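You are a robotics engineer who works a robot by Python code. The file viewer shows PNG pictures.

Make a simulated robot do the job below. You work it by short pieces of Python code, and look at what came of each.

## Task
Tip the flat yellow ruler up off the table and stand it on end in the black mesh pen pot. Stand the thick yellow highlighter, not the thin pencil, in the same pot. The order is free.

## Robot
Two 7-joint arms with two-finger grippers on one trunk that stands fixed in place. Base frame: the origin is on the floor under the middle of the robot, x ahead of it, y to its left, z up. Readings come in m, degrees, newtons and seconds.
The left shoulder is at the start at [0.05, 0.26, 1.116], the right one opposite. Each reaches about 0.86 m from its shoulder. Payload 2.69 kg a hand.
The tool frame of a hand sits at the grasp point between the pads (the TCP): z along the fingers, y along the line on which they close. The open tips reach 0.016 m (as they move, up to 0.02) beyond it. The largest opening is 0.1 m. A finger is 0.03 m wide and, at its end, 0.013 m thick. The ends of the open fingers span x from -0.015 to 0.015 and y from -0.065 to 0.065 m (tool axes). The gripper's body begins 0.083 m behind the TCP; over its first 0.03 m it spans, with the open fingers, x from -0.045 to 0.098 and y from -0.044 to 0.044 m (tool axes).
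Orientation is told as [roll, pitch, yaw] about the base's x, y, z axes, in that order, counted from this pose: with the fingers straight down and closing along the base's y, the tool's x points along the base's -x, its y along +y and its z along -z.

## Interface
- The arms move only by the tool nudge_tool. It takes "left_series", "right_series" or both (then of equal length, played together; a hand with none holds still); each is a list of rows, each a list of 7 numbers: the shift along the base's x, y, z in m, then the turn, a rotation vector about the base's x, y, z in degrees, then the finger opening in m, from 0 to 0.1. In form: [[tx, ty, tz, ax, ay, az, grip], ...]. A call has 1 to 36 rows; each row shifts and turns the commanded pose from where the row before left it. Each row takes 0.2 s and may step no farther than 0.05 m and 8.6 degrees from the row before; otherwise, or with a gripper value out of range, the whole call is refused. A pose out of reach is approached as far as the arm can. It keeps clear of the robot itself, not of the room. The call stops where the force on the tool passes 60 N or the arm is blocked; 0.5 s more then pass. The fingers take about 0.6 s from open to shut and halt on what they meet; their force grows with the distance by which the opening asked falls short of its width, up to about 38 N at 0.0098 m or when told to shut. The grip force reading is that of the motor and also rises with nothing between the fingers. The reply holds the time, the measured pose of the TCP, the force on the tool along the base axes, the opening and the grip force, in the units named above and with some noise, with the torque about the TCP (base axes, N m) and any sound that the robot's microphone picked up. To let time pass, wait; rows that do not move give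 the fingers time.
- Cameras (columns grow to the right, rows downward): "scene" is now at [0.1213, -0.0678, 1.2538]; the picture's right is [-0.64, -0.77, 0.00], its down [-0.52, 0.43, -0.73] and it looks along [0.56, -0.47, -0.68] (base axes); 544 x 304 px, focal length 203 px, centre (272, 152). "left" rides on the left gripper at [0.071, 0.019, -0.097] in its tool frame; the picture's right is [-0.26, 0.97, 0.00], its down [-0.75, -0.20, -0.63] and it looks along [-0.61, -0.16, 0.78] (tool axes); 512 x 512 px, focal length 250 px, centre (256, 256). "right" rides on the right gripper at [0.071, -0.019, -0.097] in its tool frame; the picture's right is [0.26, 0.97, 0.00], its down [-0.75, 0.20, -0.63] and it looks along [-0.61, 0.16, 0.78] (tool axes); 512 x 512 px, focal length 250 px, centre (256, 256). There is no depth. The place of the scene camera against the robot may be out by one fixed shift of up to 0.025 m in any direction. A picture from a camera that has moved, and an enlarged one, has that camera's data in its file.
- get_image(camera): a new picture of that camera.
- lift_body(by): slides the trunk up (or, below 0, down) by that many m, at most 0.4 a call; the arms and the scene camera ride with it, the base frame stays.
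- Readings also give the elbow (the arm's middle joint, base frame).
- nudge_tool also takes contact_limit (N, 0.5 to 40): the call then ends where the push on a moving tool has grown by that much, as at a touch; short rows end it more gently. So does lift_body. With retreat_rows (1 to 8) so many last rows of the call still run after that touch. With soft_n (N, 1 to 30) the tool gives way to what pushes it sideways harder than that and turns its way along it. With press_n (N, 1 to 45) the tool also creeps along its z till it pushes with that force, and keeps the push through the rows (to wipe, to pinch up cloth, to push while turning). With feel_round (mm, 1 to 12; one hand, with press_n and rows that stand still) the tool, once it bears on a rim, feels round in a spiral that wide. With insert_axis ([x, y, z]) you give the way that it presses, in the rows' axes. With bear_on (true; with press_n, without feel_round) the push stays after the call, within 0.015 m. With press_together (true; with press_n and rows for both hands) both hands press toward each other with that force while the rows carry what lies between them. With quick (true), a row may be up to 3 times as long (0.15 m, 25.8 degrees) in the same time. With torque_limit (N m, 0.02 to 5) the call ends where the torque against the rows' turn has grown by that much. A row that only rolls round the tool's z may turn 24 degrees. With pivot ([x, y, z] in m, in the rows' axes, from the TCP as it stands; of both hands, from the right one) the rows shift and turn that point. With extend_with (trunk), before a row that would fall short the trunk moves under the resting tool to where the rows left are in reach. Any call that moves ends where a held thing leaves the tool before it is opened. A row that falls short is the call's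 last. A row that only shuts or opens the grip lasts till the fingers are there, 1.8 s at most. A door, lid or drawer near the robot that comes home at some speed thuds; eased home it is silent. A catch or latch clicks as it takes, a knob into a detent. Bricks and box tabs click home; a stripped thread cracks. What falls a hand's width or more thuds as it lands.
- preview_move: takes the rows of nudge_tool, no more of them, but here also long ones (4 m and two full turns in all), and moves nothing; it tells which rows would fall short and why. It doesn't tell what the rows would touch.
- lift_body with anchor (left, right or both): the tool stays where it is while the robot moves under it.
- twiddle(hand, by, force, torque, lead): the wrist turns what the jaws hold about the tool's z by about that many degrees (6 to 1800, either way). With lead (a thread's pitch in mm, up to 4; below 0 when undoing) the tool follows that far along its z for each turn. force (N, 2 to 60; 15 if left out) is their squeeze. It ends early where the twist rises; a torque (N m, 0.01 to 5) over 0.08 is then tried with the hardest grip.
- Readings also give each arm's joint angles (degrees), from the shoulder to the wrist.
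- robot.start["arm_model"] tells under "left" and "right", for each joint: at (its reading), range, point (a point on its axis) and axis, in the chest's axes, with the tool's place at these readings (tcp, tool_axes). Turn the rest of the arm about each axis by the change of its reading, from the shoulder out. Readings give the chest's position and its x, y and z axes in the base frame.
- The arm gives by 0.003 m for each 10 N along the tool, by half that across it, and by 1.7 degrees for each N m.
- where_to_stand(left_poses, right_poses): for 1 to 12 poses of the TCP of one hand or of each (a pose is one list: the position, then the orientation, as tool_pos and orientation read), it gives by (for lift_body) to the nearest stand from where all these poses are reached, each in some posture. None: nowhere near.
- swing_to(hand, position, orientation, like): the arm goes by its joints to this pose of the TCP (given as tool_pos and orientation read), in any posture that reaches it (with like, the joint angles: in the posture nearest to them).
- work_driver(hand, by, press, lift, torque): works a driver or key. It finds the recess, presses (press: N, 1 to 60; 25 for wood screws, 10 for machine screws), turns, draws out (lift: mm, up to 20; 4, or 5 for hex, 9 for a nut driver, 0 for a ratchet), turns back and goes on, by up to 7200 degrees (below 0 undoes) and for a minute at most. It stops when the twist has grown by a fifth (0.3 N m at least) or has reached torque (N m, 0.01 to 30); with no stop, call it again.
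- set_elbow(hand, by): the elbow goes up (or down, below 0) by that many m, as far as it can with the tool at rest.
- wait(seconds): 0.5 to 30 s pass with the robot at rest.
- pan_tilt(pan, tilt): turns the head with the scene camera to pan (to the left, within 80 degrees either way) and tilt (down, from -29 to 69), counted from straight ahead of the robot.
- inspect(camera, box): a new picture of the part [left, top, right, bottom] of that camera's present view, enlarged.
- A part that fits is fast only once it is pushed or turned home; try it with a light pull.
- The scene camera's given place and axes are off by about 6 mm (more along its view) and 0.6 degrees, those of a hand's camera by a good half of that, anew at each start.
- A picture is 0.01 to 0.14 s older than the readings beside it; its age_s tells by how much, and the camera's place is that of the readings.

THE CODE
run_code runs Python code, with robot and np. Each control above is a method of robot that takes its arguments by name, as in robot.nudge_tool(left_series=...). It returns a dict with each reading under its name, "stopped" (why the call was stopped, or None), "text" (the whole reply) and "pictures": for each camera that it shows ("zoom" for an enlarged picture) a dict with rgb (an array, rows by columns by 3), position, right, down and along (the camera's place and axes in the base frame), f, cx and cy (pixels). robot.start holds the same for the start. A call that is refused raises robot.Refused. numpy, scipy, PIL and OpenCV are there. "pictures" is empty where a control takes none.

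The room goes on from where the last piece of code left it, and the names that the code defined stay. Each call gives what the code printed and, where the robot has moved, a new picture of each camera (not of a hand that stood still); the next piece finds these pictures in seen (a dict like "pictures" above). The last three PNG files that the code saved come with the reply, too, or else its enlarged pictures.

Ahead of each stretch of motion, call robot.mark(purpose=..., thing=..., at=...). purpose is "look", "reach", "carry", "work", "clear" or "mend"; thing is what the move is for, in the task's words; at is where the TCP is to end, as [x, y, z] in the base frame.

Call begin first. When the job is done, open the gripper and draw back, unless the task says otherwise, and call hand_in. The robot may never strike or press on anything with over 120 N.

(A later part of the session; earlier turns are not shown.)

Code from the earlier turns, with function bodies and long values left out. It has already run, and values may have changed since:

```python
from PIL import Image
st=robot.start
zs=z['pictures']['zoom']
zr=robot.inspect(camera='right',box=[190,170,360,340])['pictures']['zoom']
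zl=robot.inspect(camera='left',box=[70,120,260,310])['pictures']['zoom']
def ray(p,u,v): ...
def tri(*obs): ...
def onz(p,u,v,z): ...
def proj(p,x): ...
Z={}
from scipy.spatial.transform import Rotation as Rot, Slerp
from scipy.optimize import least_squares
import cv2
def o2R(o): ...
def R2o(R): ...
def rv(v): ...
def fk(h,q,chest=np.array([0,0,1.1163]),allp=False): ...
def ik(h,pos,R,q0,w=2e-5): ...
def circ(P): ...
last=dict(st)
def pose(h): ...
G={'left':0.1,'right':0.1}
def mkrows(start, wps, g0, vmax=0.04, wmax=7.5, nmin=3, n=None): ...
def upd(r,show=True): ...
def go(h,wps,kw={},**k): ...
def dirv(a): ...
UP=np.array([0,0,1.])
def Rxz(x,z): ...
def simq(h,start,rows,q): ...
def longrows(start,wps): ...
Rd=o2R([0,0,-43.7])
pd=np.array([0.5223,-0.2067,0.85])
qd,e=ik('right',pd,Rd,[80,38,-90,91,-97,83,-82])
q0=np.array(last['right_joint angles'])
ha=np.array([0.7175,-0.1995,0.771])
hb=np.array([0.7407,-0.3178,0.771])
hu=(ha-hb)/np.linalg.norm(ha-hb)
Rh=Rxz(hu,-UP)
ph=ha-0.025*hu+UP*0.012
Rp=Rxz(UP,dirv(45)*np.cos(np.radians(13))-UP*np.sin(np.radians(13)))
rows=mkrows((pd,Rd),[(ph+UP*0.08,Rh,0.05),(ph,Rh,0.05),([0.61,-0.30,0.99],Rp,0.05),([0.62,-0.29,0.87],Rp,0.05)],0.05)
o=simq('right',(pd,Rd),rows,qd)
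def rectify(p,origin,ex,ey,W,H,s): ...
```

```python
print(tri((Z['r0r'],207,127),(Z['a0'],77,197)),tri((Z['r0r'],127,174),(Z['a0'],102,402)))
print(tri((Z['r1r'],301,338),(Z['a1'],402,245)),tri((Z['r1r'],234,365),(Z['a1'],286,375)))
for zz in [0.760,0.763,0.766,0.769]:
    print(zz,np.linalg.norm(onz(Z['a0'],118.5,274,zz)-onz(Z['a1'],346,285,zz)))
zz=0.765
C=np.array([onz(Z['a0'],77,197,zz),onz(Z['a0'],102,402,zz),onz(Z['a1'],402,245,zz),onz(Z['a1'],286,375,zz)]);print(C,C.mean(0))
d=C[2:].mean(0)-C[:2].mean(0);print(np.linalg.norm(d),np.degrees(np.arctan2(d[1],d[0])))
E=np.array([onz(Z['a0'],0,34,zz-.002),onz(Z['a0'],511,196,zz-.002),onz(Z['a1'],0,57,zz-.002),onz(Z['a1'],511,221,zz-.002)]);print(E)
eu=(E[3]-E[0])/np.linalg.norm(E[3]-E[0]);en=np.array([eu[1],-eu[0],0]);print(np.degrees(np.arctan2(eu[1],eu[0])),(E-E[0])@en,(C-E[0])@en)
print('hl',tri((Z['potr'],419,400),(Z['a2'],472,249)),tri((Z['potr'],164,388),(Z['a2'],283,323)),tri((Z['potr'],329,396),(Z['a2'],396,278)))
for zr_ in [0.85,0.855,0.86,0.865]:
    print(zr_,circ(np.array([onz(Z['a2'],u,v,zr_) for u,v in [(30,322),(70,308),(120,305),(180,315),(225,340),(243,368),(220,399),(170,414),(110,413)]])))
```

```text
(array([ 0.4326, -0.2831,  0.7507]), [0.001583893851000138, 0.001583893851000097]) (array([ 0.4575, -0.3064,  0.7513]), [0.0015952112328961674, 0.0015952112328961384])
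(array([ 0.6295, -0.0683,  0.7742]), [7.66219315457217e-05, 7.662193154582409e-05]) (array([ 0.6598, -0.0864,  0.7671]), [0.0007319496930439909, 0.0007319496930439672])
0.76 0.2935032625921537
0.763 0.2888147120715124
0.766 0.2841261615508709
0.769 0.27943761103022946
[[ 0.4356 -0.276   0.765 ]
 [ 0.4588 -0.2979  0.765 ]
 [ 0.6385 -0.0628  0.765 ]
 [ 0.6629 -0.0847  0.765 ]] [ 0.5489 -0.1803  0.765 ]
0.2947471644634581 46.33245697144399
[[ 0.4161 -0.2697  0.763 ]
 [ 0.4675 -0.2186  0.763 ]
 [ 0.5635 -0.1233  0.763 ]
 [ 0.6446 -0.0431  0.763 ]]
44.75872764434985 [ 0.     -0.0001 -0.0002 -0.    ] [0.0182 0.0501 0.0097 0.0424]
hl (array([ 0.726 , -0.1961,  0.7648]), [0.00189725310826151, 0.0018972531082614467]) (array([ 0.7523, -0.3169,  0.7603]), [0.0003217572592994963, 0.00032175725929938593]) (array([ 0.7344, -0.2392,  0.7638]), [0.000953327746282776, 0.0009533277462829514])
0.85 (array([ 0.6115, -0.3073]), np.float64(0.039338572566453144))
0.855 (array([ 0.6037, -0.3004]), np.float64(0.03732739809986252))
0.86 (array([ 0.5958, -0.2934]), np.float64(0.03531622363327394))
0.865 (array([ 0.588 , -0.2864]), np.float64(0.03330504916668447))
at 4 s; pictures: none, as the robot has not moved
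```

```python
for k in ['r0r','r1r','potr','a0','a1','a2']: Z[k]['cam']='right'
zr['cam']='right';zl['cam']='left';zs['cam']='scene'
for k in ['potl','r1l']: Z[k]['cam']='left'
for k in ['r0s','pots']: Z[k]['cam']='scene'
OBS={'c0f':[(Z['r0s'],359,154),(Z['r0r'],207,127),(zl,47.5,75),(Z['a0'],77,197)],
'c0b':[(Z['r0s'],365,100.5),(Z['r0r'],127,174),(zl,41.5,118.5),(Z['a0'],102,402)],
'c3f':[(zs,222,226.5),(Z['r1r'],301,338),(Z['r1l'],344,224),(Z['a1'],402,245)],
'c3b':[(zs,232,206.5),(Z['r1r'],234,365),(Z['r1l'],307,294),(Z['a1'],286,375)],
'hcap':[(Z['potr'],419,400),(Z['r1l'],84,480),(Z['pots'],112,195),(Z['a2'],472,249)],
'hwhite':[(Z['potr'],164,388),(Z['pots'],270,101),(Z['a2'],283,323)],
'hring':[(Z['potr'],329,396),(Z['a2'],396,278),(zl,296,391),(Z['pots'],170,162)],
'knot':[(Z['potr'],127,369),(Z['a2'],259,320.5),(zl,21,348)]}
RIM=[(Z['potr'],[(121,302),(225,230),(328,307),(225,381),(150,250),(300,255),(150,355),(298,360)]),
(Z['potl'],[(63,295),(80,255),(140,238),(200,247),(235,260),(110,372),(190,414)]),
(Z['pots'],[(278,108),(360,55),(424,92),(345,142),(305,70),(400,125)]),
(Z['a2'],[(30,322),(70,308),(120,305),(180,315),(225,340),(243,368),(220,399),(170,414),(110,413)])]
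CAL={c:np.zeros(6) for c in ['left','right','scene']}
def cor(p,cam=None,cal=None):
    c=(cal or CAL)[cam or p['cam']];M=np.c_[p['right'],p['down'],p['along']];M2=M@rv(c[3:])
    q=dict(p);q['position']=np.array(p['position'])+M@c[:3];q['right'],q['down'],q['along']=M2.T;return q
def BA(extra=None):
    names=list(OBS);x0=np.r_[np.zeros(18),[0.605,-0.31,0.85,0.039],np.concatenate([tri(*OBS[n])[0] for n in names])]
    def unpack(x): return {'left':x[:6],'right':x[6:12],'scene':x[12:18]},x[18:22],{n:x[22+3*i:25+3*i] for i,n in enumerate(names)}
    def f(x):
        cal,rim,X=unpack(x);r=[]
        for c,(a,b) in {'left':(.0025,.25),'right':(.0025,.25),'scene':(.012,.45)}.items(): r+=list(cal[c][:3]/a)+list(cal[c][3:]/b)
        for n in names:
            for p,u,v in OBS[n]: r+=list((proj(cor(p,cal=cal),X[n])-[u,v])/p['f']/0.002)
        for p,uv in RIM:
            q=cor(p,cal=cal)
            for u,v in uv: r.append((np.linalg.norm(onz(q,u,v,rim[2])[:2]-rim[:2])-rim[3])/0.002)
        for n in ['c0b','c3f','c3b']: r.append((X[n][2]-X['c0f'][2])/0.0003)
        r.append((X['knot'][2]+.002-X['c0f'][2])/0.001)
        for n in ['hcap','hwhite','hring']: r.append((X[n][2]-X['knot'][2]-.008)/0.001)
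        if extra: r+=extra(X,rim,cal)
        return np.array(r)
    s=least_squares(f,x0,x_scale='jac');print('cost',s.cost,len(s.fun),len(x0));return unpack(s.x)
CAL,rim,X=BA();print(CAL,rim,X)
C=np.array([X[n] for n in ['c0f','c0b','c3f','c3b']]);print(C.mean(0),np.linalg.norm(C[2:].mean(0)-C[:2].mean(0)))
zz=C[0,2]
E=np.array([onz(cor(Z['a0']),0,34,zz-.002),onz(cor(Z['a1']),511,221,zz-.002)]);print(E)
eu=(E[1]-E[0])/np.linalg.norm(E[1]-E[0]);en=np.array([eu[1],-eu[0],0]);print(np.degrees(np.arctan2(eu[1],eu[0])),(C-E[0])@en)
print(np.linalg.norm(onz(cor(Z['a0']),118.5,274,zz)-onz(cor(Z['a1']),346,285,zz)))
```

```text
cost 7002.503207602431 115 46
{'left': array([-0.0142,  0.0023, -0.004 , -0.4494,  4.2049, -1.0007]), 'right': array([ 0.0016, -0.0009,  0.0047, -0.3174, -0.5287,  3.6802]), 'scene': array([-0.0115,  0.0094,  0.0026, -0.5856,  1.1233,  3.1801])} [ 0.6229 -0.3144  0.8388  0.039 ] {'c0f': array([ 0.4368, -0.2731,  0.7511]), 'c0b': array([ 0.4602, -0.297 ,  0.7512]), 'c3f': array([ 0.6678, -0.0573,  0.7506]), 'c3b': array([ 0.6932, -0.0817,  0.7505]), 'hcap': array([ 0.7458, -0.2023,  0.7584]), 'hwhite': array([ 0.7444, -0.3239,  0.764 ]), 'hring': array([ 0.7503, -0.246 ,  0.7578]), 'knot': array([ 0.7141, -0.36  ,  0.7578])}
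[ 0.5645 -0.1773  0.7508] 0.31669335919913955
[[ 0.416  -0.2651  0.7491]
 [ 0.677  -0.037   0.7491]]
41.14875697962746 [0.0197 0.0531 0.0092 0.0444]
0.30727256144139387
at 4 s; pictures: none, as the robot has not moved
```

```python
OBS['knot']=OBS['knot'][:2]
CAL={c:np.zeros(6) for c in CAL}
def report():
    global C,E,eu,en
    print(CAL,rim,X)
    for n in OBS: print(n,[np.round((proj(cor(p),X[n])-[u,v]),1).tolist() for p,u,v in OBS[n]])
    C=np.array([X[n] for n in ['c0f','c0b','c3f','c3b']]);d=C[2:].mean(0)-C[:2].mean(0);print(C.mean(0),np.linalg.norm(d),np.degrees(np.arctan2(d[1],d[0])))
    zz=C[0,2]
    E=np.array([onz(cor(Z['a0']),0,34,zz-.002),onz(cor(Z['a1']),511,221,zz-.002)]);print(E)
    eu=(E[1]-E[0])/np.linalg.norm(E[1]-E[0]);en=np.array([eu[1],-eu[0],0]);print(np.degrees(np.arctan2(eu[1],eu[0])),(C-E[0])@en)
    print(np.linalg.norm(onz(cor(Z['a0']),118.5,274,zz)-onz(cor(Z['a1']),346,285,zz)))
CAL,rim,X=BA();report()
```

```text
cost 13.375316174791424 113 46
{'left': array([ 0.0024,  0.0019,  0.0031, -0.2047,  0.4025, -0.0296]), 'right': array([-0.0032,  0.0004, -0.0013, -0.1431, -0.0747, -0.2621]), 'scene': array([ 0.0053,  0.0046, -0.0013, -0.268 ,  0.2512,  0.5826])} [ 0.6138 -0.3124  0.8497  0.0396] {'c0f': array([ 0.4324, -0.2865,  0.7545]), 'c0b': array([ 0.4573, -0.3101,  0.7545]), 'c3f': array([ 0.6474, -0.0592,  0.7545]), 'c3b': array([ 0.6735, -0.0821,  0.7545]), 'hcap': array([ 0.7331, -0.1989,  0.7618]), 'hwhite': array([ 0.7543, -0.3207,  0.761 ]), 'hring': array([ 0.7405, -0.2427,  0.7613]), 'knot': array([ 0.7562, -0.3389,  0.7531])}
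c0f [[-0.8, -0.7], [0.5, 0.6], [-0.4, 0.6], [-0.2, -0.4]]
c0b [[-0.4, 1.3], [-0.3, -0.1], [0.4, 0.3], [-0.4, 0.1]]
c3f [[-0.7, 0.3], [1.6, -1.4], [-0.9, 1.6], [-0.5, 0.0]]
c3b [[0.5, -0.5], [1.6, 0.4], [-0.2, 1.0], [0.2, -0.4]]
hcap [[-0.6, 3.1], [2.7, -0.6], [-1.4, 0.8], [-0.9, -0.5]]
hwhite [[-0.4, -2.8], [0.5, 1.2], [0.4, 0.7]]
hring [[-1.8, 0.0], [0.7, -0.3], [0.0, -0.5], [1.8, -1.4]]
knot [[0.6, 0.1], [-0.1, 0.1]]
[ 0.5527 -0.1845  0.7545] 0.31354217882808416 46.560084438329525
[[ 0.4117 -0.2798  0.7525]
 [ 0.6537 -0.0382  0.7525]]
44.95466982569196 [0.0194 0.0536 0.0104 0.045 ]
0.30386568676835407
at 4 s; pictures: none, as the robot has not moved
```

```python
rc=np.array([0.552,-0.184,0]);pp=rc-0.03*dirv(46.5);Rd=o2R([0,0,-43.5])
robot.mark(purpose='reach',thing='flat yellow ruler',at=[pp[0],pp[1],0.771])
go('right',[(pp+UP*0.783,Rd,0.094)],vmax=0.025)
r=upd(robot.nudge_tool(right_series=[[0,0,-0.0015,0,0,0,0.094]]*13,contact_limit=3))
```

```text
time_s: 5.9
left_tool_pos: [0.4432, 0.0324, 1.1526]
left_orientation: [0.1, -0.1, 0.0]
left_wrist_force: [0.2, 0.6, -0.5]
left_wrist_torque: [0.01, 0.02, -0.02]
left_width: 0.1001
left_grasp_force: 0.1
left_joint angles: [112.3, 13.4, -77.4, 82.7, 110.5, -109.4, 75.3]
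left_elbow: [0.3496, 0.315, 1.2426]
right_tool_pos: [0.5322, -0.2061, 0.7848]
right_orientation: [0.2, 0.2, -43.4]
right_wrist_force: [-0.3, 0.0, 0.5]
right_wrist_torque: [0.02, 0.0, -0.02]
right_width: 0.095
right_grasp_force: 0.1
right_joint angles: [76.0, 36.3, -91.2, 86.5, -100.7, 79.7, -85.3]
right_elbow: [0.3205, -0.4375, 1.0473]
right joints allow a turn about the tool's z of: [260.0, -80.0]
trunk travel left (down, up): [-0.174, 0.148]
chest position: [0.0001, -0.0011, 1.1167]
chest axes: [[1.0, 0.0, 0.0], [0.0, 1.0, -0.0001], [0.0, 0.0001, 1.0]]
head pan, tilt: [-39.8, 42.7]
time_s: 8.6
left_tool_pos: [0.4432, 0.0324, 1.1526]
left_orientation: [0.1, -0.1, 0.0]
left_wrist_force: [-0.1, 0.4, 0.6]
left_wrist_torque: [0.03, 0.02, 0.01]
left_width: 0.1001
left_grasp_force: 0.0
left_joint angles: [112.3, 13.4, -77.4, 82.6, 110.5, -109.4, 75.3]
left_elbow: [0.3514, 0.3215, 1.2417]
right_tool_pos: [0.5327, -0.2043, 0.77]
right_orientation: [0.1, 0.2, -43.4]
right_wrist_force: [0.0, -0.4, 0.5]
right_wrist_torque: [-0.01, 0.02, 0.0]
right_width: 0.095
right_grasp_force: 0.0
right_joint angles: [74.8, 35.7, -91.7, 85.3, -101.5, 78.3, -85.5]
right_elbow: [0.3192, -0.4343, 1.0448]
right joints allow a turn about the tool's z of: [260.0, -80.0]
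trunk travel left (down, up): [-0.175, 0.148]
chest position: [0.0, -0.0011, 1.1167]
chest axes: [[1.0, 0.0, 0.0001], [0.0, 1.0, 0.0], [-0.0001, 0.0, 1.0]]
head pan, tilt: [-39.8, 42.7]
stopped in row 11 (right hand): the force on the tool changed by as much as was asked; the commanded pose now lies on the row's line, as far along as the tool got
at 9 s; pictures: scene, right
```

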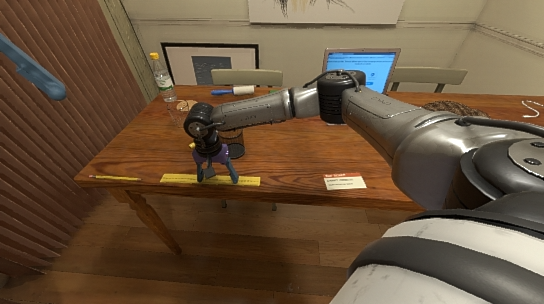

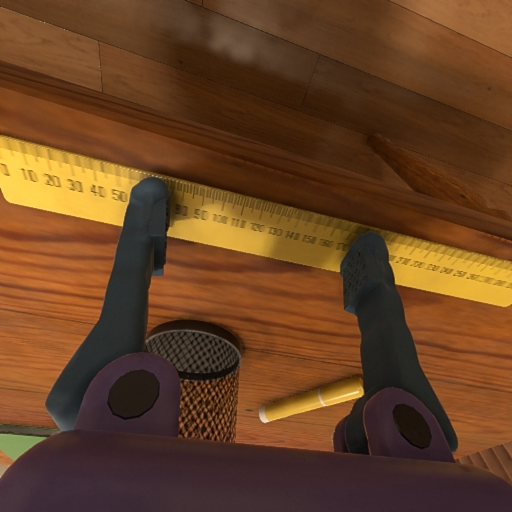

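```python
p0,Rn=pose('right')
nc=rc-0.06*eu-0.011*en;pt=nc-0.028*dirv(65);pt[2]=p0[2];print(nc,pt)
robot.mark(purpose='work',thing='flat yellow ruler',at=pt.tolist())
rows=mkrows((p0,Rn),[(pt,rv([0,0,18.5])@Rn,0.094)],0.094,n=12)
r=upd(robot.nudge_tool(right_series=[[0,0,0,0,0,0,0.094]]*2+rows,press_n=4))
Z['s1']=robot.inspect(camera='scene',box=[140,130,320,231])['pictures']['zoom']
```

```text
[ 0.5018 -0.2186  0.    ] [ 0.4899 -0.244   0.77  ]
time_s: 11.7
left_tool_pos: [0.443, 0.0325, 1.1527]
left_orientation: [0.1, -0.1, 0.0]
left_wrist_force: [-0.4, 0.1, -0.3]
left_wrist_torque: [-0.02, -0.02, 0.0]
left_width: 0.1001
left_grasp_force: 0.1
left_joint angles: [112.3, 13.4, -77.4, 82.6, 110.5, -109.4, 75.3]
left_elbow: [0.3514, 0.3215, 1.2417]
right_tool_pos: [0.4909, -0.2438, 0.7703]
right_orientation: [0.2, -0.1, -25.3]
right_wrist_force: [1.8, 0.9, 3.4]
right_wrist_torque: [-0.11, 0.03, -0.04]
right_width: 0.0941
right_grasp_force: 0.1
right_joint angles: [74.6, 45.3, -93.3, 96.4, -102.7, 77.0, -101.8]
right_elbow: [0.2888, -0.4822, 1.0494]
right joints allow a turn about the tool's z of: [280.0, -70.0]
trunk travel left (down, up): [-0.175, 0.148]
chest position: [-0.0001, -0.0009, 1.1167]
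chest axes: [[1.0, 0.0, 0.0002], [0.0, 1.0, -0.0002], [-0.0002, 0.0002, 1.0]]
head pan, tilt: [-39.8, 42.7]
at 12 s; pictures: scene, right, 031_zoom.png
```

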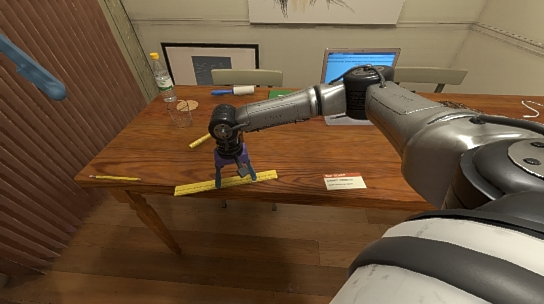

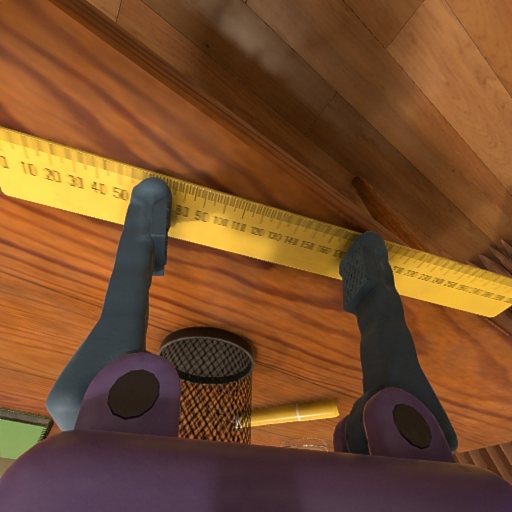

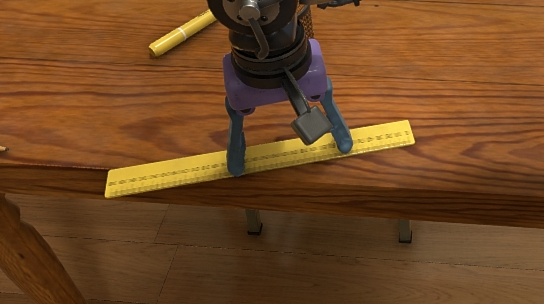

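```python
CAL={c:np.zeros(6) for c in CAL}
CAL,rim,X=BA(lambda X,rim,cal:[(X['c0f'][2]-0.7537)/0.0007]);report()
s1=cor(Z['s1'],'scene')
C2=np.array([onz(s1,u,v,0.7537) for u,v in [(415.5,143),(408,119.5),(104,198),(108,169.5)]]);print(C2,(C2-E[0])@en,(C2.mean(0)-E[0])@en)
d=C2[2:].mean(0)-C2[:2].mean(0);print(C2.mean(0),np.linalg.norm(d),np.degrees(np.arctan2(d[1],d[0])))
rr=cor(seen['right'],'right')
print([onz(rr,u,v,0.7537) for u,v in [(493,318),(5,196),(0,127),(505,275)]])
# highlighter diameter
for p,a,b in [(cor(Z['potr']),(300,376.5),(300,411.5)),(cor(Z['potr']),(370,380),(370,416.5)),(cor(Z['a2']),(390,264),(403,293)),(cor(Z['pots']),(165,150),(179,174))]:
    hu=X['hcap']-X['hwhite'];hu/=np.linalg.norm(hu);w=[]
    for uv in (a,b):
        o,dd=ray(p,*uv);nn=np.cross(dd,hu);nn/=np.linalg.norm(nn);w.append((o-X['hring'])@nn)
    print(w,w[0]-w[1])
print(np.linalg.norm(X['hcap']-X['hwhite']),hu)
```

```text
cost 13.42558306386783 114 46
{'left': array([ 0.0024,  0.0018,  0.0032, -0.1919,  0.4131, -0.0201]), 'right': array([-0.0031,  0.    , -0.0009, -0.1422, -0.0801, -0.2624]), 'scene': array([ 0.0054,  0.005 , -0.0013, -0.2733,  0.2525,  0.5829])} [ 0.6138 -0.3124  0.8491  0.0397] {'c0f': array([ 0.4324, -0.2866,  0.7538]), 'c0b': array([ 0.4572, -0.3101,  0.7538]), 'c3f': array([ 0.6476, -0.059 ,  0.7538]), 'c3b': array([ 0.6736, -0.082 ,  0.7537]), 'hcap': array([ 0.7332, -0.1989,  0.7611]), 'hwhite': array([ 0.7545, -0.3207,  0.7603]), 'hring': array([ 0.7407, -0.2427,  0.7606]), 'knot': array([ 0.7564, -0.339 ,  0.7524])}
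c0f [[-0.8, -0.7], [0.4, 0.4], [-0.4, 0.6], [-0.1, -0.4]]
c0b [[-0.4, 1.3], [-0.3, -0.3], [0.4, 0.3], [-0.4, 0.1]]
c3f [[-0.7, 0.3], [1.7, -1.4], [-0.9, 1.6], [-0.5, 0.0]]
c3b [[0.5, -0.5], [1.7, 0.4], [-0.2, 1.0], [0.1, -0.4]]
hcap [[-0.6, 3.2], [2.6, -0.6], [-1.4, 0.8], [-1.0, -0.5]]
hwhite [[-0.5, -2.8], [0.5, 1.2], [0.4, 0.7]]
hring [[-1.8, 0.1], [0.7, -0.3], [-0.0, -0.5], [1.8, -1.4]]
knot [[0.6, 0.2], [-0.1, 0.1]]
[ 0.5527 -0.1844  0.7538] 0.3137911309498689 46.55787273072708
[[ 0.4116 -0.2798  0.7518]
 [ 0.6538 -0.0381  0.7518]]
44.95253215685261 [0.0194 0.0536 0.0104 0.045 ]
0.3041167184682244
[[ 0.4205 -0.3506  0.7537]
 [ 0.4507 -0.3665  0.7537]
 [ 0.5663 -0.0743  0.7537]
 [ 0.5979 -0.0904  0.7537]] [ 0.0564  0.0889 -0.0362 -0.0024] 0.026662636877033855
[ 0.5089 -0.2204  0.7537] 0.3126267175495248 62.05992805478671
[array([ 0.5978, -0.0893,  0.7537]), array([ 0.4498, -0.3658,  0.7537]), array([ 0.4225, -0.3429,  0.7537]), array([ 0.5516, -0.0999,  0.7537])]
[np.float64(-0.008497929668302092), np.float64(0.008290218445005682)] -0.016788148113307776
[np.float64(-0.009208164432531609), np.float64(0.008340913133736565)] -0.017549077566268174
[np.float64(-0.008001136868124469), np.float64(0.008536077263054553)] -0.01653721413117902
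[np.float64(0.007737170068323882), np.float64(-0.009455302861610976)] 0.01719247292993486
0.12372757742808618 [-0.1718  0.9851  0.0062]
at 12 s; pictures: none, as the robot has not moved
```

```python
# finger geometry by symmetry from the start picture
P0=cor(st['pictures']['right'],'right');pt0=np.array(st['right_tool_pos']);Rt0=o2R(st['right_orientation'])
def symfit(a,b,x0):
    f=lambda x:np.r_[proj(P0,pt0+Rt0@(x*[1,-1,1]))-a,proj(P0,pt0+Rt0@x)-b]
    s=least_squares(f,x0);return s.x,s.fun
print('pivot',symfit((133.5,393.5),(412,426),[0.02,0.03,-0.08]))
print('tip',symfit((144,197),(374,253),[0.008,0.057,0.009]))
hu=X['hcap']-X['hwhite'];hu[2]=0;hu/=np.linalg.norm(hu);hn=np.array([hu[1],-hu[0],0])
hg=X['hcap']-0.016*hu;hg[2]=0.760
for lean in [10,11,12,13,14,15]:
    zt_=-UP*np.cos(np.radians(lean))+hn*np.sin(np.radians(lean));Rh=Rxz(hu,zt_);ph=hg-0.0145*zt_
    t=robot.preview_move(right_series=longrows(pose('right'),[(ph-0.06*zt_+UP*.13,Rh,0.035),(ph+UP*.13,Rh,0.035)]))['text']
    print(lean,ph,np.linalg.norm(ph+UP*.13-0.205*zt_-[0.05,-0.261,1.1167]),t)
```

```text
pivot (array([ 0.011 ,  0.0335, -0.0762]), array([-0.0735,  0.6596,  0.0884, -0.7939]))
tip (array([0.0057, 0.0609, 0.0098]), array([-0.2727,  1.1765,  0.3174, -1.3693]))
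10 [ 0.7335 -0.2151  0.7743] 0.649706151804347 every row is in reach
11 [ 0.7332 -0.2151  0.7742] 0.6459750648802695 every row is in reach
12 [ 0.733  -0.2151  0.7742] 0.6422590511827048 every row is in reach
13 [ 0.7327 -0.2152  0.7741] 0.6385595156484888 every row is in reach
14 [ 0.7325 -0.2152  0.7741] 0.6348778830745955 every row is in reach
15 [ 0.7323 -0.2153  0.774 ] 0.631215597963612 every row is in reach
at 12 s; pictures: scene
```

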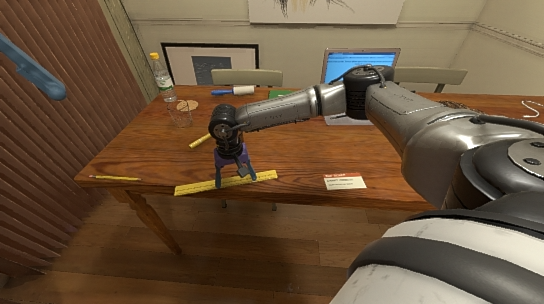

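```python
lean=12
zt_=-UP*np.cos(np.radians(lean))+hn*np.sin(np.radians(lean));Rh=Rxz(hu,zt_);ph=hg-0.0124*zt_
D=UP*0.13;pot=np.array([rim[0],rim[1],0])
def Rplace(hd,l): return Rxz(UP,dirv(hd)*np.cos(np.radians(l))-UP*np.sin(np.radians(l)))
for hd in [-15,10]:
    wps=[(ph-0.05*zt_+D,Rh,0.035),(ph+D,Rh,0.035),(ph+D+UP*0.06-0.02*hn,Rh,0.035),(pot+UP*0.99+D,Rplace(hd,14),0.035),(pot+UP*0.865+0.012*dirv(hd)+D,Rplace(hd,14),0.035)]
    print(hd,robot.preview_move(right_series=longrows(pose('right'),wps))['text'],np.degrees(Rot.from_matrix(Rplace(hd,14)@Rh.T).magnitude()))
    o=simq('right',pose('right'),mkrows(pose('right'),wps,0.05),last['right_joint angles'])
    for a in o[8::3]+o[-1:]: print(a[0]-D,np.round(a[1]),round(a[2],4),a[3]-D)
RL=Rxz(dirv(62),dirv(-28));pg=np.array([0.56,-0.1,0.753])
for hd in [-30,-45]:
    RP=Rxz(UP,dirv(hd));pq=pot-0.02*dirv(hd+90)-0.012*dirv(hd)
    print(hd,robot.preview_move(left_series=longrows(pose('left'),[(pg-0.08*dirv(-28)+D,RL,0.05),(pg+D,RL,0.05),(pq+UP*1.16+D,RP,0.05),(pq+UP*1.04+D,RP,0.05)]))['text'])
```

```text
-15 right hand would fall short: row 5 (row 5: joint 3, 5 at its end (1 is at the shoulder); short by 0.023 m and 1.0 degrees; another posture of the arm reaches the last pose; with extend_with the robot looks for a place from which the rows are in reach) 123.1593751721211
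[ 0.6955 -0.2207  0.8188] [ 91.  19. -84.  45. -95.  86. -87.] 0.0 [ 0.3676 -0.3513  0.9942]
[ 0.7277 -0.2161  0.8097] [ 91.  12. -84.  31. -96.  82. -81.] 0.0 [ 0.377  -0.3083  0.9922]
[ 0.7176 -0.2176  0.8221] [ 92.  15. -84.  38. -96.  83. -77.] 0.0 [ 0.3733 -0.3285  0.9969]
[ 0.6974 -0.2254  0.8637] [ 93.  28. -81.  59. -97.  80. -58.] 0.0 [ 0.3513 -0.3949  1.0038]
[ 0.6788 -0.2374  0.8966] [  93.   37.  -79.   75. -100.   75.  -40.] 0.0 [ 0.3233 -0.4452  1.0029]
[ 0.6612 -0.2521  0.9249] [  92.   46.  -76.   87. -105.   69.  -21.] 0.0 [ 0.2944 -0.4822  0.9994]
[ 0.6455 -0.2679  0.9483] [  91.   52.  -74.   98. -114.   65.   -2.] 0.0 [ 0.268  -0.5084  0.994 ]
[ 0.6322 -0.2834  0.9668] [  88.   57.  -72.  106. -125.   64.   18.] 0.0 [ 0.2477 -0.5249  0.9869]
[ 0.6221 -0.2971  0.98  ] [  85.   59.  -70.  112. -138.   66.   38.] 0.0 [ 0.2374 -0.5322  0.978 ]
[ 0.6157 -0.3074  0.9878] [  82.   58.  -68.  116. -151.   72.   57.] 0.0 [ 0.2395 -0.5302  0.9673]
[ 0.6139 -0.3127  0.9887] [  79.   55.  -67.  117. -162.   80.   72.] 0.0 [ 0.2517 -0.5201  0.9555]
[ 0.6213 -0.3151  0.9053] [ 120.   48. -133.  116. -164.   68.  112.] 0.0001 [ 0.2558 -0.4974  1.0892]
[ 0.6254 -0.3155  0.865 ] [ 124.   38. -147.  113. -164.   67.  127.] 0.0058 [ 0.2804 -0.4552  1.1208]
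10 every row is in reach 106.24116018474953
[ 0.6949 -0.2208  0.8187] [ 91.  20. -84.  46. -95.  86. -87.] 0.0 [ 0.3675 -0.3519  0.9941]
[ 0.7272 -0.2162  0.8115] [ 91.  12. -84.  31. -96.  82. -81.] 0.0 [ 0.3769 -0.3092  0.993 ]
[ 0.7185 -0.2174  0.8196] [ 91.  15. -84.  37. -96.  83. -78.] 0.0 [ 0.3736 -0.327   0.9957]
[ 0.6965 -0.2263  0.8658] [ 93.  27. -80.  57. -95.  81. -61.] 0.0 [ 0.3514 -0.3947  1.0033]
[ 0.6756 -0.2415  0.9021] [ 92.  38. -76.  72. -94.  75. -45.] 0.0 [ 0.3202 -0.45    0.9997]
[ 0.656  -0.2602  0.9329] [ 90.  48. -72.  85. -96.  68. -31.] 0.0 [ 0.2847 -0.4927  0.993 ]
[ 0.6388 -0.2796  0.9577] [  88.   56.  -70.   95. -100.   59.  -15.] 0.0 [ 0.2483 -0.5245  0.9857]
[ 0.6252 -0.2967  0.9759] [  85.   63.  -67.  104. -108.   51.    4.] 0.0 [ 0.216  -0.5458  0.9785]
[ 0.6165 -0.3086  0.9868] [  80.   67.  -64.  111. -124.   46.   28.] 0.0 [ 0.1947 -0.5567  0.969 ]
[ 0.6139 -0.3124  0.9886] [  73.   67.  -61.  115. -143.   47.   52.] 0.0 [ 0.1911 -0.5572  0.954 ]
[ 0.6213 -0.3115  0.9056] [  62.   66.  -62.  114. -159.   40.   62.] 0.0 [ 0.1847 -0.5555  0.9243]
[ 0.6256 -0.3103  0.865 ] [  47.   62.  -51.  112. -164.   38.   59.] 0.0 [ 0.1813 -0.545   0.8822]
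-30 left hand would fall short: row 3, 4 (row 3: joint 2 at its end (1 is at the shoulder); short by 0.05 m and 10.0 degrees; no clear posture reaches the last pose from here; it does with the tool turned by [-5.0, -9.0, -11.0] degrees about the base axes; with extend_with the robot looks for a place from which the rows are in reach)
-45 left hand would fall short: row 3 (row 3: the arm would meet the robot's body; short by 0.028 m and 5.0 degrees; another posture of the arm reaches the last pose; with extend_with the robot looks for a place from which the rows are in reach)
at 12 s; pictures: scene
```

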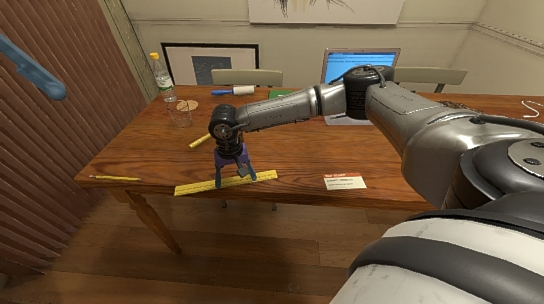

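```python
p0,Rn=pose('right')
robot.mark(purpose='reach',thing='thick yellow highlighter',at=ph.tolist())
G['right']=0.094
rows=[[0,0,0.008,0,0,0,0.094],[0.002,0.001,0.022,0,0,0,0.094]]
p1=p0+[0.002,0.001,0.03]
rows+=mkrows((p1,Rn),[([0.56,-0.225,0.90],Slerp([0,1],Rot.from_matrix([Rn,Rh]))(0.4).as_matrix(),0.07),(ph-0.045*zt_+D,Rh,0.036)],0.094)
G['right']=0.036
r=upd(robot.nudge_tool(right_series=rows),False);print(r['stopped'],pose('right')[0])
if not r['stopped']:
    r=upd(robot.lift_body(by=-0.13))
```

```text
None [ 0.7232 -0.2178  0.944 ]
time_s: 17.0
left_tool_pos: [0.4448, 0.0319, 1.0232]
left_orientation: [0.1, -0.1, 0.0]
left_wrist_force: [0.6, 0.0, 0.4]
left_wrist_torque: [0.01, 0.0, -0.01]
left_width: 0.1001
left_grasp_force: 0.1
left_joint angles: [112.4, 13.3, -77.4, 82.6, 110.5, -109.4, 75.2]
left_elbow: [0.349, 0.3169, 1.1173]
right_tool_pos: [0.7215, -0.2178, 0.8136]
right_orientation: [11.9, 0.0, -79.6]
right_wrist_force: [0.6, 0.2, -0.8]
right_wrist_torque: [-0.04, 0.02, 0.01]
right_width: 0.0347
right_grasp_force: 0.1
right_joint angles: [90.6, 14.0, -83.5, 34.8, -97.2, 82.4, -79.7]
right_elbow: [0.3774, -0.3191, 0.9897]
trunk travel left (down, up): [-0.045, 0.278]
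chest position: [-0.0007, -0.0005, 0.9863]
chest axes: [[1.0, 0.0, 0.0001], [0.0, 1.0, 0.0], [-0.0001, 0.0, 1.0]]
head pan, tilt: [-39.8, 42.7]
at 17 s; pictures: scene, right, left
```

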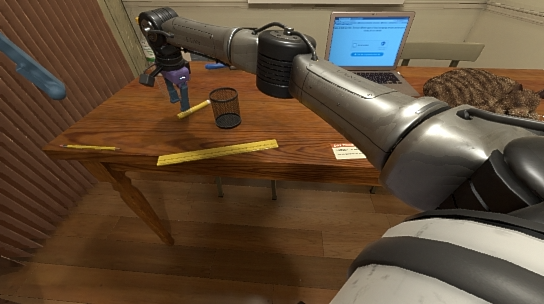

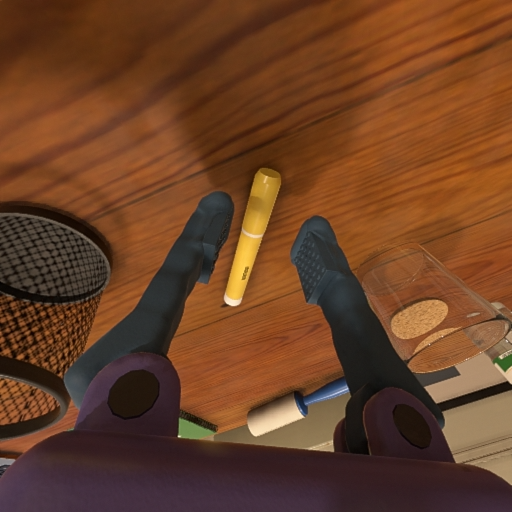

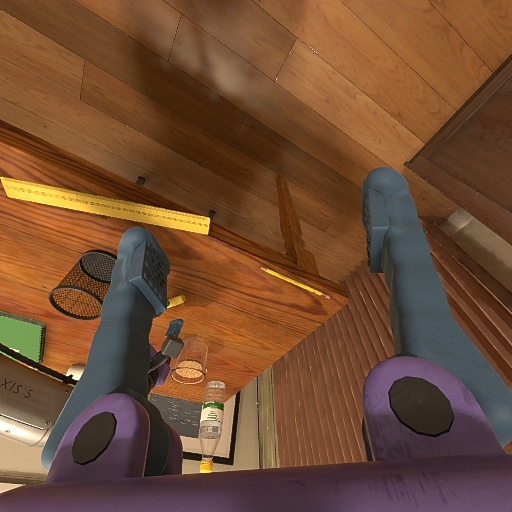

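```python
R2=seen['right'];R2['cam']='right';S2=seen['scene'];S2['cam']='scene'
for name,cam,box in [('h1','right',[180,150,350,320]),('p2','scene',[170,82,260,133]),('rl2','left',[140,180,230,270])]:
    Z[name]=robot.inspect(camera=cam,box=box)['pictures']['zoom'];Z[name]['cam']=cam
for n in ['hcap','hring','hwhite','knot']: print(n,proj(cor(Z['h1']),X[n]))
p0,Rn=pose('right')
for s in (-1,1): print(proj(cor(Z['h1']),p0+Rn@[0.008,s*0.0245,0.012]))
```

```text
hcap [278.9075  64.7992]
hring [220.0339 240.1316]
hwhite [151.8041 450.5772]
knot [133.4309 467.2871]
[108.6204 167.1059]
[391.5637 234.8846]
at 17 s; pictures: 048_zoom.png, 049_zoom.png, 050_zoom.png
```

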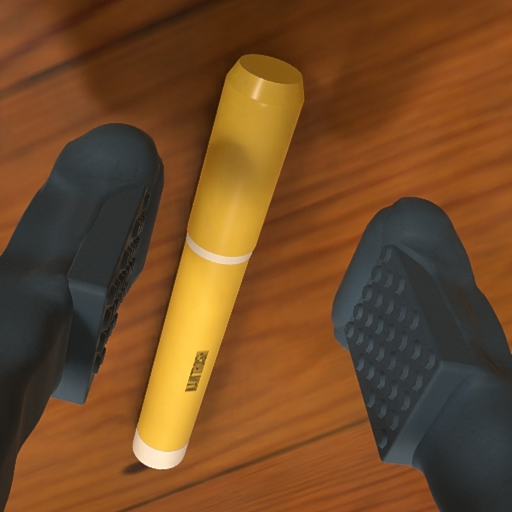

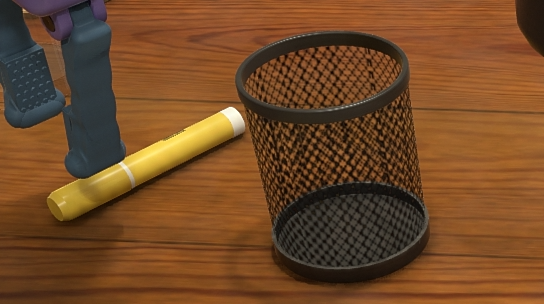

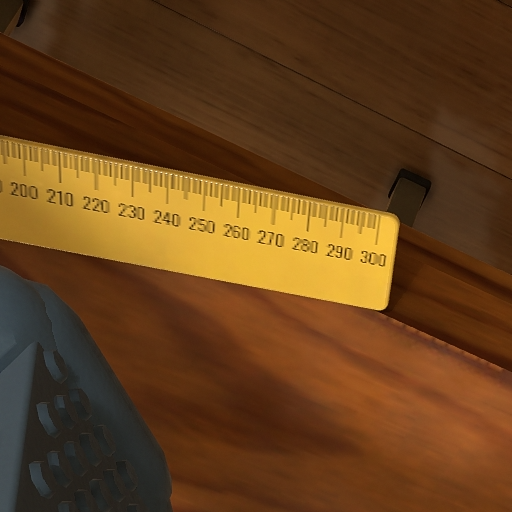

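```python
OBS['hcap']+=[(Z['h1'],271,69),(Z['p2'],57,208)];OBS['hring']+=[(Z['h1'],220,243),(Z['p2'],128,173)];OBS['hwhite']+=[(Z['h1'],159,452),(Z['p2'],238,120)];OBS['knot']+=[(Z['h1'],137,467)]
RIM.append((Z['p2'],[(238,78),(265,47),(330,32),(385,40),(407,68),(375,99),(320,112),(262,104)]))
PS=st['pictures']['right'];PS['cam']='right'
PL=st['pictures']['left'];PL['cam']='left';ptl=np.array(st['left_tool_pos']);Rtl=o2R(st['left_orientation'])
ph1,Rh1=pose('right')
def symres(p,pt,Rt,a,b,xp,cal):
    q=cor(p,cal=cal);out=[]
    for uv in (a,b):
        o,d=ray(q,*uv);o=Rt.T@(o-pt);d=Rt.T@d;out.append(o+d*(xp-o[0])/d[0])
    return out
def ex(X,rim,cal):
    r=[(X['c0f'][2]-0.7537)/0.0007]
    for args in [(PS,pt0,Rt0,(133.5,393.5),(412,426),0.011),(Z['h1'],ph1,Rh1,(113,170),(412,245),0.008),(PL,ptl,Rtl,(93.5,438),(421.5,406),0.011)]:
        a,b=symres(*args,cal);r+=[(a[1]+b[1])/0.001,(a[2]-b[2])/0.001]
    return r
CAL={c:np.zeros(6) for c in CAL}
CAL,rim,X=BA(ex);report();print(ex(X,rim,CAL))
for args in [(PS,pt0,Rt0,(133.5,393.5),(412,426),0.011),(Z['h1'],ph1,Rh1,(113,170),(412,245),0.008),(PL,ptl,Rtl,(93.5,438),(421.5,406),0.011)]: print(symres(*args,CAL))
for u,v in [(271,69),(220,243),(159,452)]:
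    w=onz(cor(Z['h1']),u,v,0.7603);print(w,Rh1.T@(w-ph1))
hu=X['hcap']-X['hwhite'];hu/=np.linalg.norm(hu);w=[]
for uv in [(214,120),(293,140)]:
    o,dd=ray(cor(Z['h1']),*uv);nn=np.cross(dd,hu);nn/=np.linalg.norm(nn);w.append((o-X['hring'])@nn)
print(w,w[1]-w[0])
```

```text
cost 26.856582995269168 142 46
{'left': array([-0.0013,  0.0015,  0.0032, -0.1728,  0.5961, -0.0031]), 'right': array([-0.0041,  0.0002, -0.0008, -0.0863, -0.1113, -0.3734]), 'scene': array([ 0.0071,  0.0036, -0.0012, -0.3558,  0.2286,  0.5551])} [ 0.6136 -0.3134  0.849   0.0399] {'c0f': array([ 0.4319, -0.2879,  0.7538]), 'c0b': array([ 0.4568, -0.3115,  0.7538]), 'c3f': array([ 0.6465, -0.0602,  0.7538]), 'c3b': array([ 0.6725, -0.0831,  0.7537]), 'hcap': array([ 0.7308, -0.2003,  0.7617]), 'hwhite': array([ 0.7563, -0.3222,  0.7592]), 'hring': array([ 0.7401, -0.2439,  0.7603]), 'knot': array([ 0.7567, -0.3396,  0.752 ])}
c0f [[-1.1, -0.6], [1.5, -0.7], [-0.3, 0.5], [-0.3, 0.0]]
c0b [[-0.8, 1.3], [0.6, -1.3], [0.4, 0.4], [-0.5, 0.4]]
c3f [[-0.6, 0.5], [3.1, -1.5], [0.3, 1.1], [-0.9, 0.4]]
c3b [[0.6, -0.3], [3.0, 0.2], [1.0, 0.6], [-0.3, 0.0]]
hcap [[0.4, 1.5], [0.8, -2.0], [-0.1, 1.2], [-2.6, -0.4], [1.1, -0.8], [-0.8, -0.9]]
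hwhite [[-1.4, -1.7], [-0.6, 0.5], [1.0, 1.4], [-0.7, -0.5], [1.8, -1.0]]
hring [[-1.5, -0.4], [-0.1, 0.0], [0.2, -0.3], [1.8, -1.3], [0.1, -0.2], [-1.4, 1.0]]
knot [[1.6, 0.4], [0.6, 0.4], [-0.5, 0.7]]
[ 0.5519 -0.1857  0.7538] 0.3135289062903861 46.659839959290636
[[ 0.4111 -0.2811  0.7518]
 [ 0.6526 -0.0392  0.7518]]
45.04267056728835 [0.0195 0.0538 0.0105 0.0451]
0.3038678213342116
[np.float64(0.07520753718332733), np.float64(-2.098064374659536), np.float64(0.15479296253652353), np.float64(2.003034477441497), np.float64(0.9592505667107704), np.float64(0.4985300801557055), np.float64(0.08438796287039974)]
[array([ 0.011 , -0.0342, -0.0763]), array([ 0.011 ,  0.0321, -0.0765])]
[array([ 0.008 , -0.0247,  0.0107]), array([0.008 , 0.0267, 0.0097])]
[array([ 0.011 , -0.0341, -0.0783]), array([ 0.011 ,  0.0346, -0.0784])]
[ 0.7313 -0.2009  0.7603] [0.0148 0.0015 0.0548]
[ 0.7401 -0.244   0.7603] [-0.0292  0.0023  0.055 ]
[ 0.7559 -0.3211  0.7603] [-0.1079  0.0039  0.0553]
[np.float64(-0.008757964917271882), np.float64(0.008748861806987722)] 0.017506826724259603
at 17 s; pictures: none, as the robot has not moved
```

```python
hu=np.array([0.7313-0.7559,-0.2009+0.3211,0]);hu/=np.linalg.norm(hu);hn=np.array([hu[1],-hu[0],0])
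hg=np.array([0.7313,-0.2009,0.7603])-0.016*hu-0.0006*hn
zt_=-UP*np.cos(np.radians(11.5))+hn*np.sin(np.radians(11.5));Rh=Rxz(hu,zt_);ph=hg-0.012*zt_
robot.mark(purpose='reach',thing='thick yellow highlighter',at=ph.tolist())
r=go('right',[(ph-0.007*zt_,Rh,0.025)],vmax=0.015)
r=upd(robot.nudge_tool(right_series=[list(0.001*zt_)+[0,0,0,0.025]]*10,contact_limit=3))
p0,Rn=pose('right');print(ph,Rn.T@(hg-p0))
Z['h2']=robot.inspect(camera='right',box=[180,150,350,320])['pictures']['zoom']
Z['p3']=robot.inspect(camera='scene',box=[150,82,240,133])['pictures']['zoom']
```

```text
time_s: 18.4
left_tool_pos: [0.4428, 0.0321, 1.0228]
left_orientation: [0.1, -0.1, 0.0]
left_wrist_force: [-0.4, -0.9, -0.4]
left_wrist_torque: [0.01, 0.02, 0.03]
left_width: 0.1001
left_grasp_force: 0.0
left_joint angles: [112.4, 13.3, -77.5, 82.6, 110.5, -109.4, 75.3]
left_elbow: [0.3483, 0.3158, 1.1115]
right_tool_pos: [0.7313, -0.2178, 0.7789]
right_orientation: [11.9, 0.1, -78.4]
right_wrist_force: [0.3, 0.3, 0.1]
right_wrist_torque: [-0.03, 0.0, 0.03]
right_width: 0.0258
right_grasp_force: 0.1
right_joint angles: [87.9, 10.3, -83.7, 27.2, -97.2, 79.0, -84.7]
right_elbow: [0.3786, -0.2993, 0.9769]
right joints allow a turn about the tool's z of: [250.0, -80.0]
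trunk travel left (down, up): [-0.045, 0.278]
chest position: [-0.0006, -0.0004, 0.9862]
chest axes: [[1.0, 0.0, 0.0], [0.0, 1.0, -0.0001], [0.0, 0.0001, 1.0]]
head pan, tilt: [-39.8, 42.7]
time_s: 20.6
left_tool_pos: [0.4428, 0.0321, 1.0228]
left_orientation: [0.1, -0.1, 0.0]
left_wrist_force: [-0.2, 0.6, -0.7]
left_wrist_torque: [-0.02, -0.02, 0.0]
left_width: 0.1001
left_grasp_force: 0.1
left_joint angles: [112.4, 13.3, -77.5, 82.6, 110.5, -109.4, 75.3]
left_elbow: [0.3483, 0.3158, 1.1115]
right_tool_pos: [0.7312, -0.2189, 0.7738]
right_orientation: [11.9, 0.1, -78.5]
right_wrist_force: [-0.2, -0.1, 0.5]
right_wrist_torque: [0.0, 0.01, -0.01]
right_width: 0.0258
right_grasp_force: 0.1
right_joint angles: [87.4, 10.2, -83.8, 26.8, -97.3, 78.6, -84.8]
right_elbow: [0.3768, -0.2991, 0.9748]
right joints allow a turn about the tool's z of: [260.0, -80.0]
trunk travel left (down, up): [-0.045, 0.278]
chest position: [-0.0006, -0.0005, 0.9862]
chest axes: [[1.0, 0.0, 0.0], [0.0, 1.0, 0.0], [0.0, 0.0, 1.0]]
head pan, tilt: [-39.8, 42.7]
stopped in row 9 (right hand): the force on the tool changed by as much as was asked; the commanded pose now lies on the row's line, as far along as the tool got
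[ 0.7316 -0.2172  0.7721] [0.0016 0.0003 0.0139]
at 21 s; pictures: scene, right, 053_zoom.png, 054_zoom.png
```

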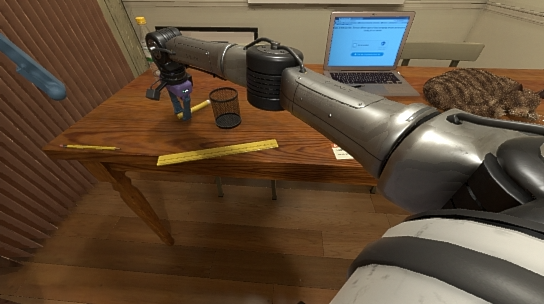

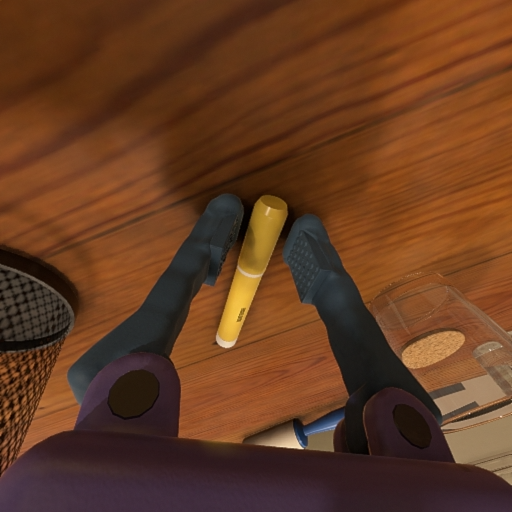

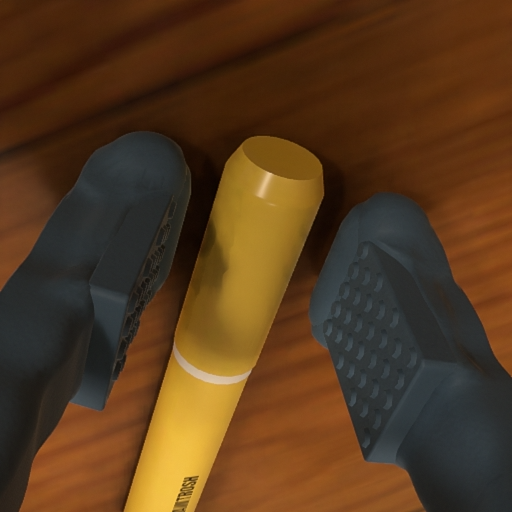

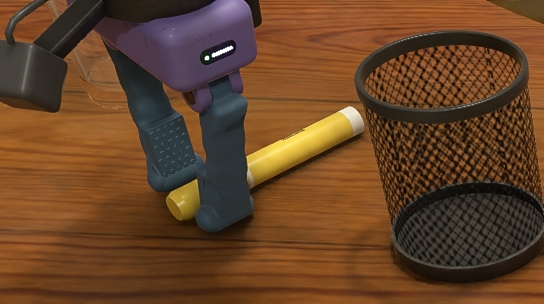

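```python
rows=[[0,0,-0.0006,0,0,0,0.021],[0,0,-0.0012,0,0,0,0.018],[0,0,-0.0003,0,0,0,0.018],[0,0,0,0,0,0,0.0125],[0,0,0,0,0,0,0.0125]]
r=upd(robot.nudge_tool(right_series=rows));G['right']=0.0125
Z['h3']=robot.inspect(camera='right',box=[180,180,350,350])['pictures']['zoom']
Z['p3']=robot.inspect(camera='scene',box=[150,82,240,133])['pictures']['zoom']
```

```text
time_s: 22.0
left_tool_pos: [0.4426, 0.0321, 1.0228]
left_orientation: [0.1, -0.1, 0.0]
left_wrist_force: [0.2, 0.7, -0.2]
left_mean force: [0.24, -0.25, -0.3]
left_wrist_torque: [0.03, -0.02, 0.0]
left_width: 0.1001
left_grasp_force: 0.1
left_joint angles: [112.4, 13.3, -77.5, 82.6, 110.5, -109.3, 75.3]
left_elbow: [0.3483, 0.3158, 1.1115]
right_tool_pos: [0.7328, -0.2193, 0.7713]
right_orientation: [12.0, 0.0, -78.5]
right_wrist_force: [-0.1, -0.2, 2.2]
right_mean force: [-0.39, -0.46, 1.31]
right_wrist_torque: [-0.06, -0.08, -0.02]
right_width: 0.0162
right_grasp_force: 13.5
right_joint angles: [87.3, 9.8, -83.8, 26.0, -97.3, 78.3, -85.2]
right_elbow: [0.3757, -0.2968, 0.9748]
right joints allow a turn about the tool's z of: [260.0, -80.0]
trunk travel left (down, up): [-0.045, 0.278]
chest position: [-0.0008, -0.0005, 0.9862]
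chest axes: [[1.0, 0.0, 0.0002], [0.0, 1.0, 0.0], [-0.0002, 0.0, 1.0]]
head pan, tilt: [-39.8, 42.7]
at 22 s; pictures: scene, right, 057_zoom.png, 058_zoom.png
```

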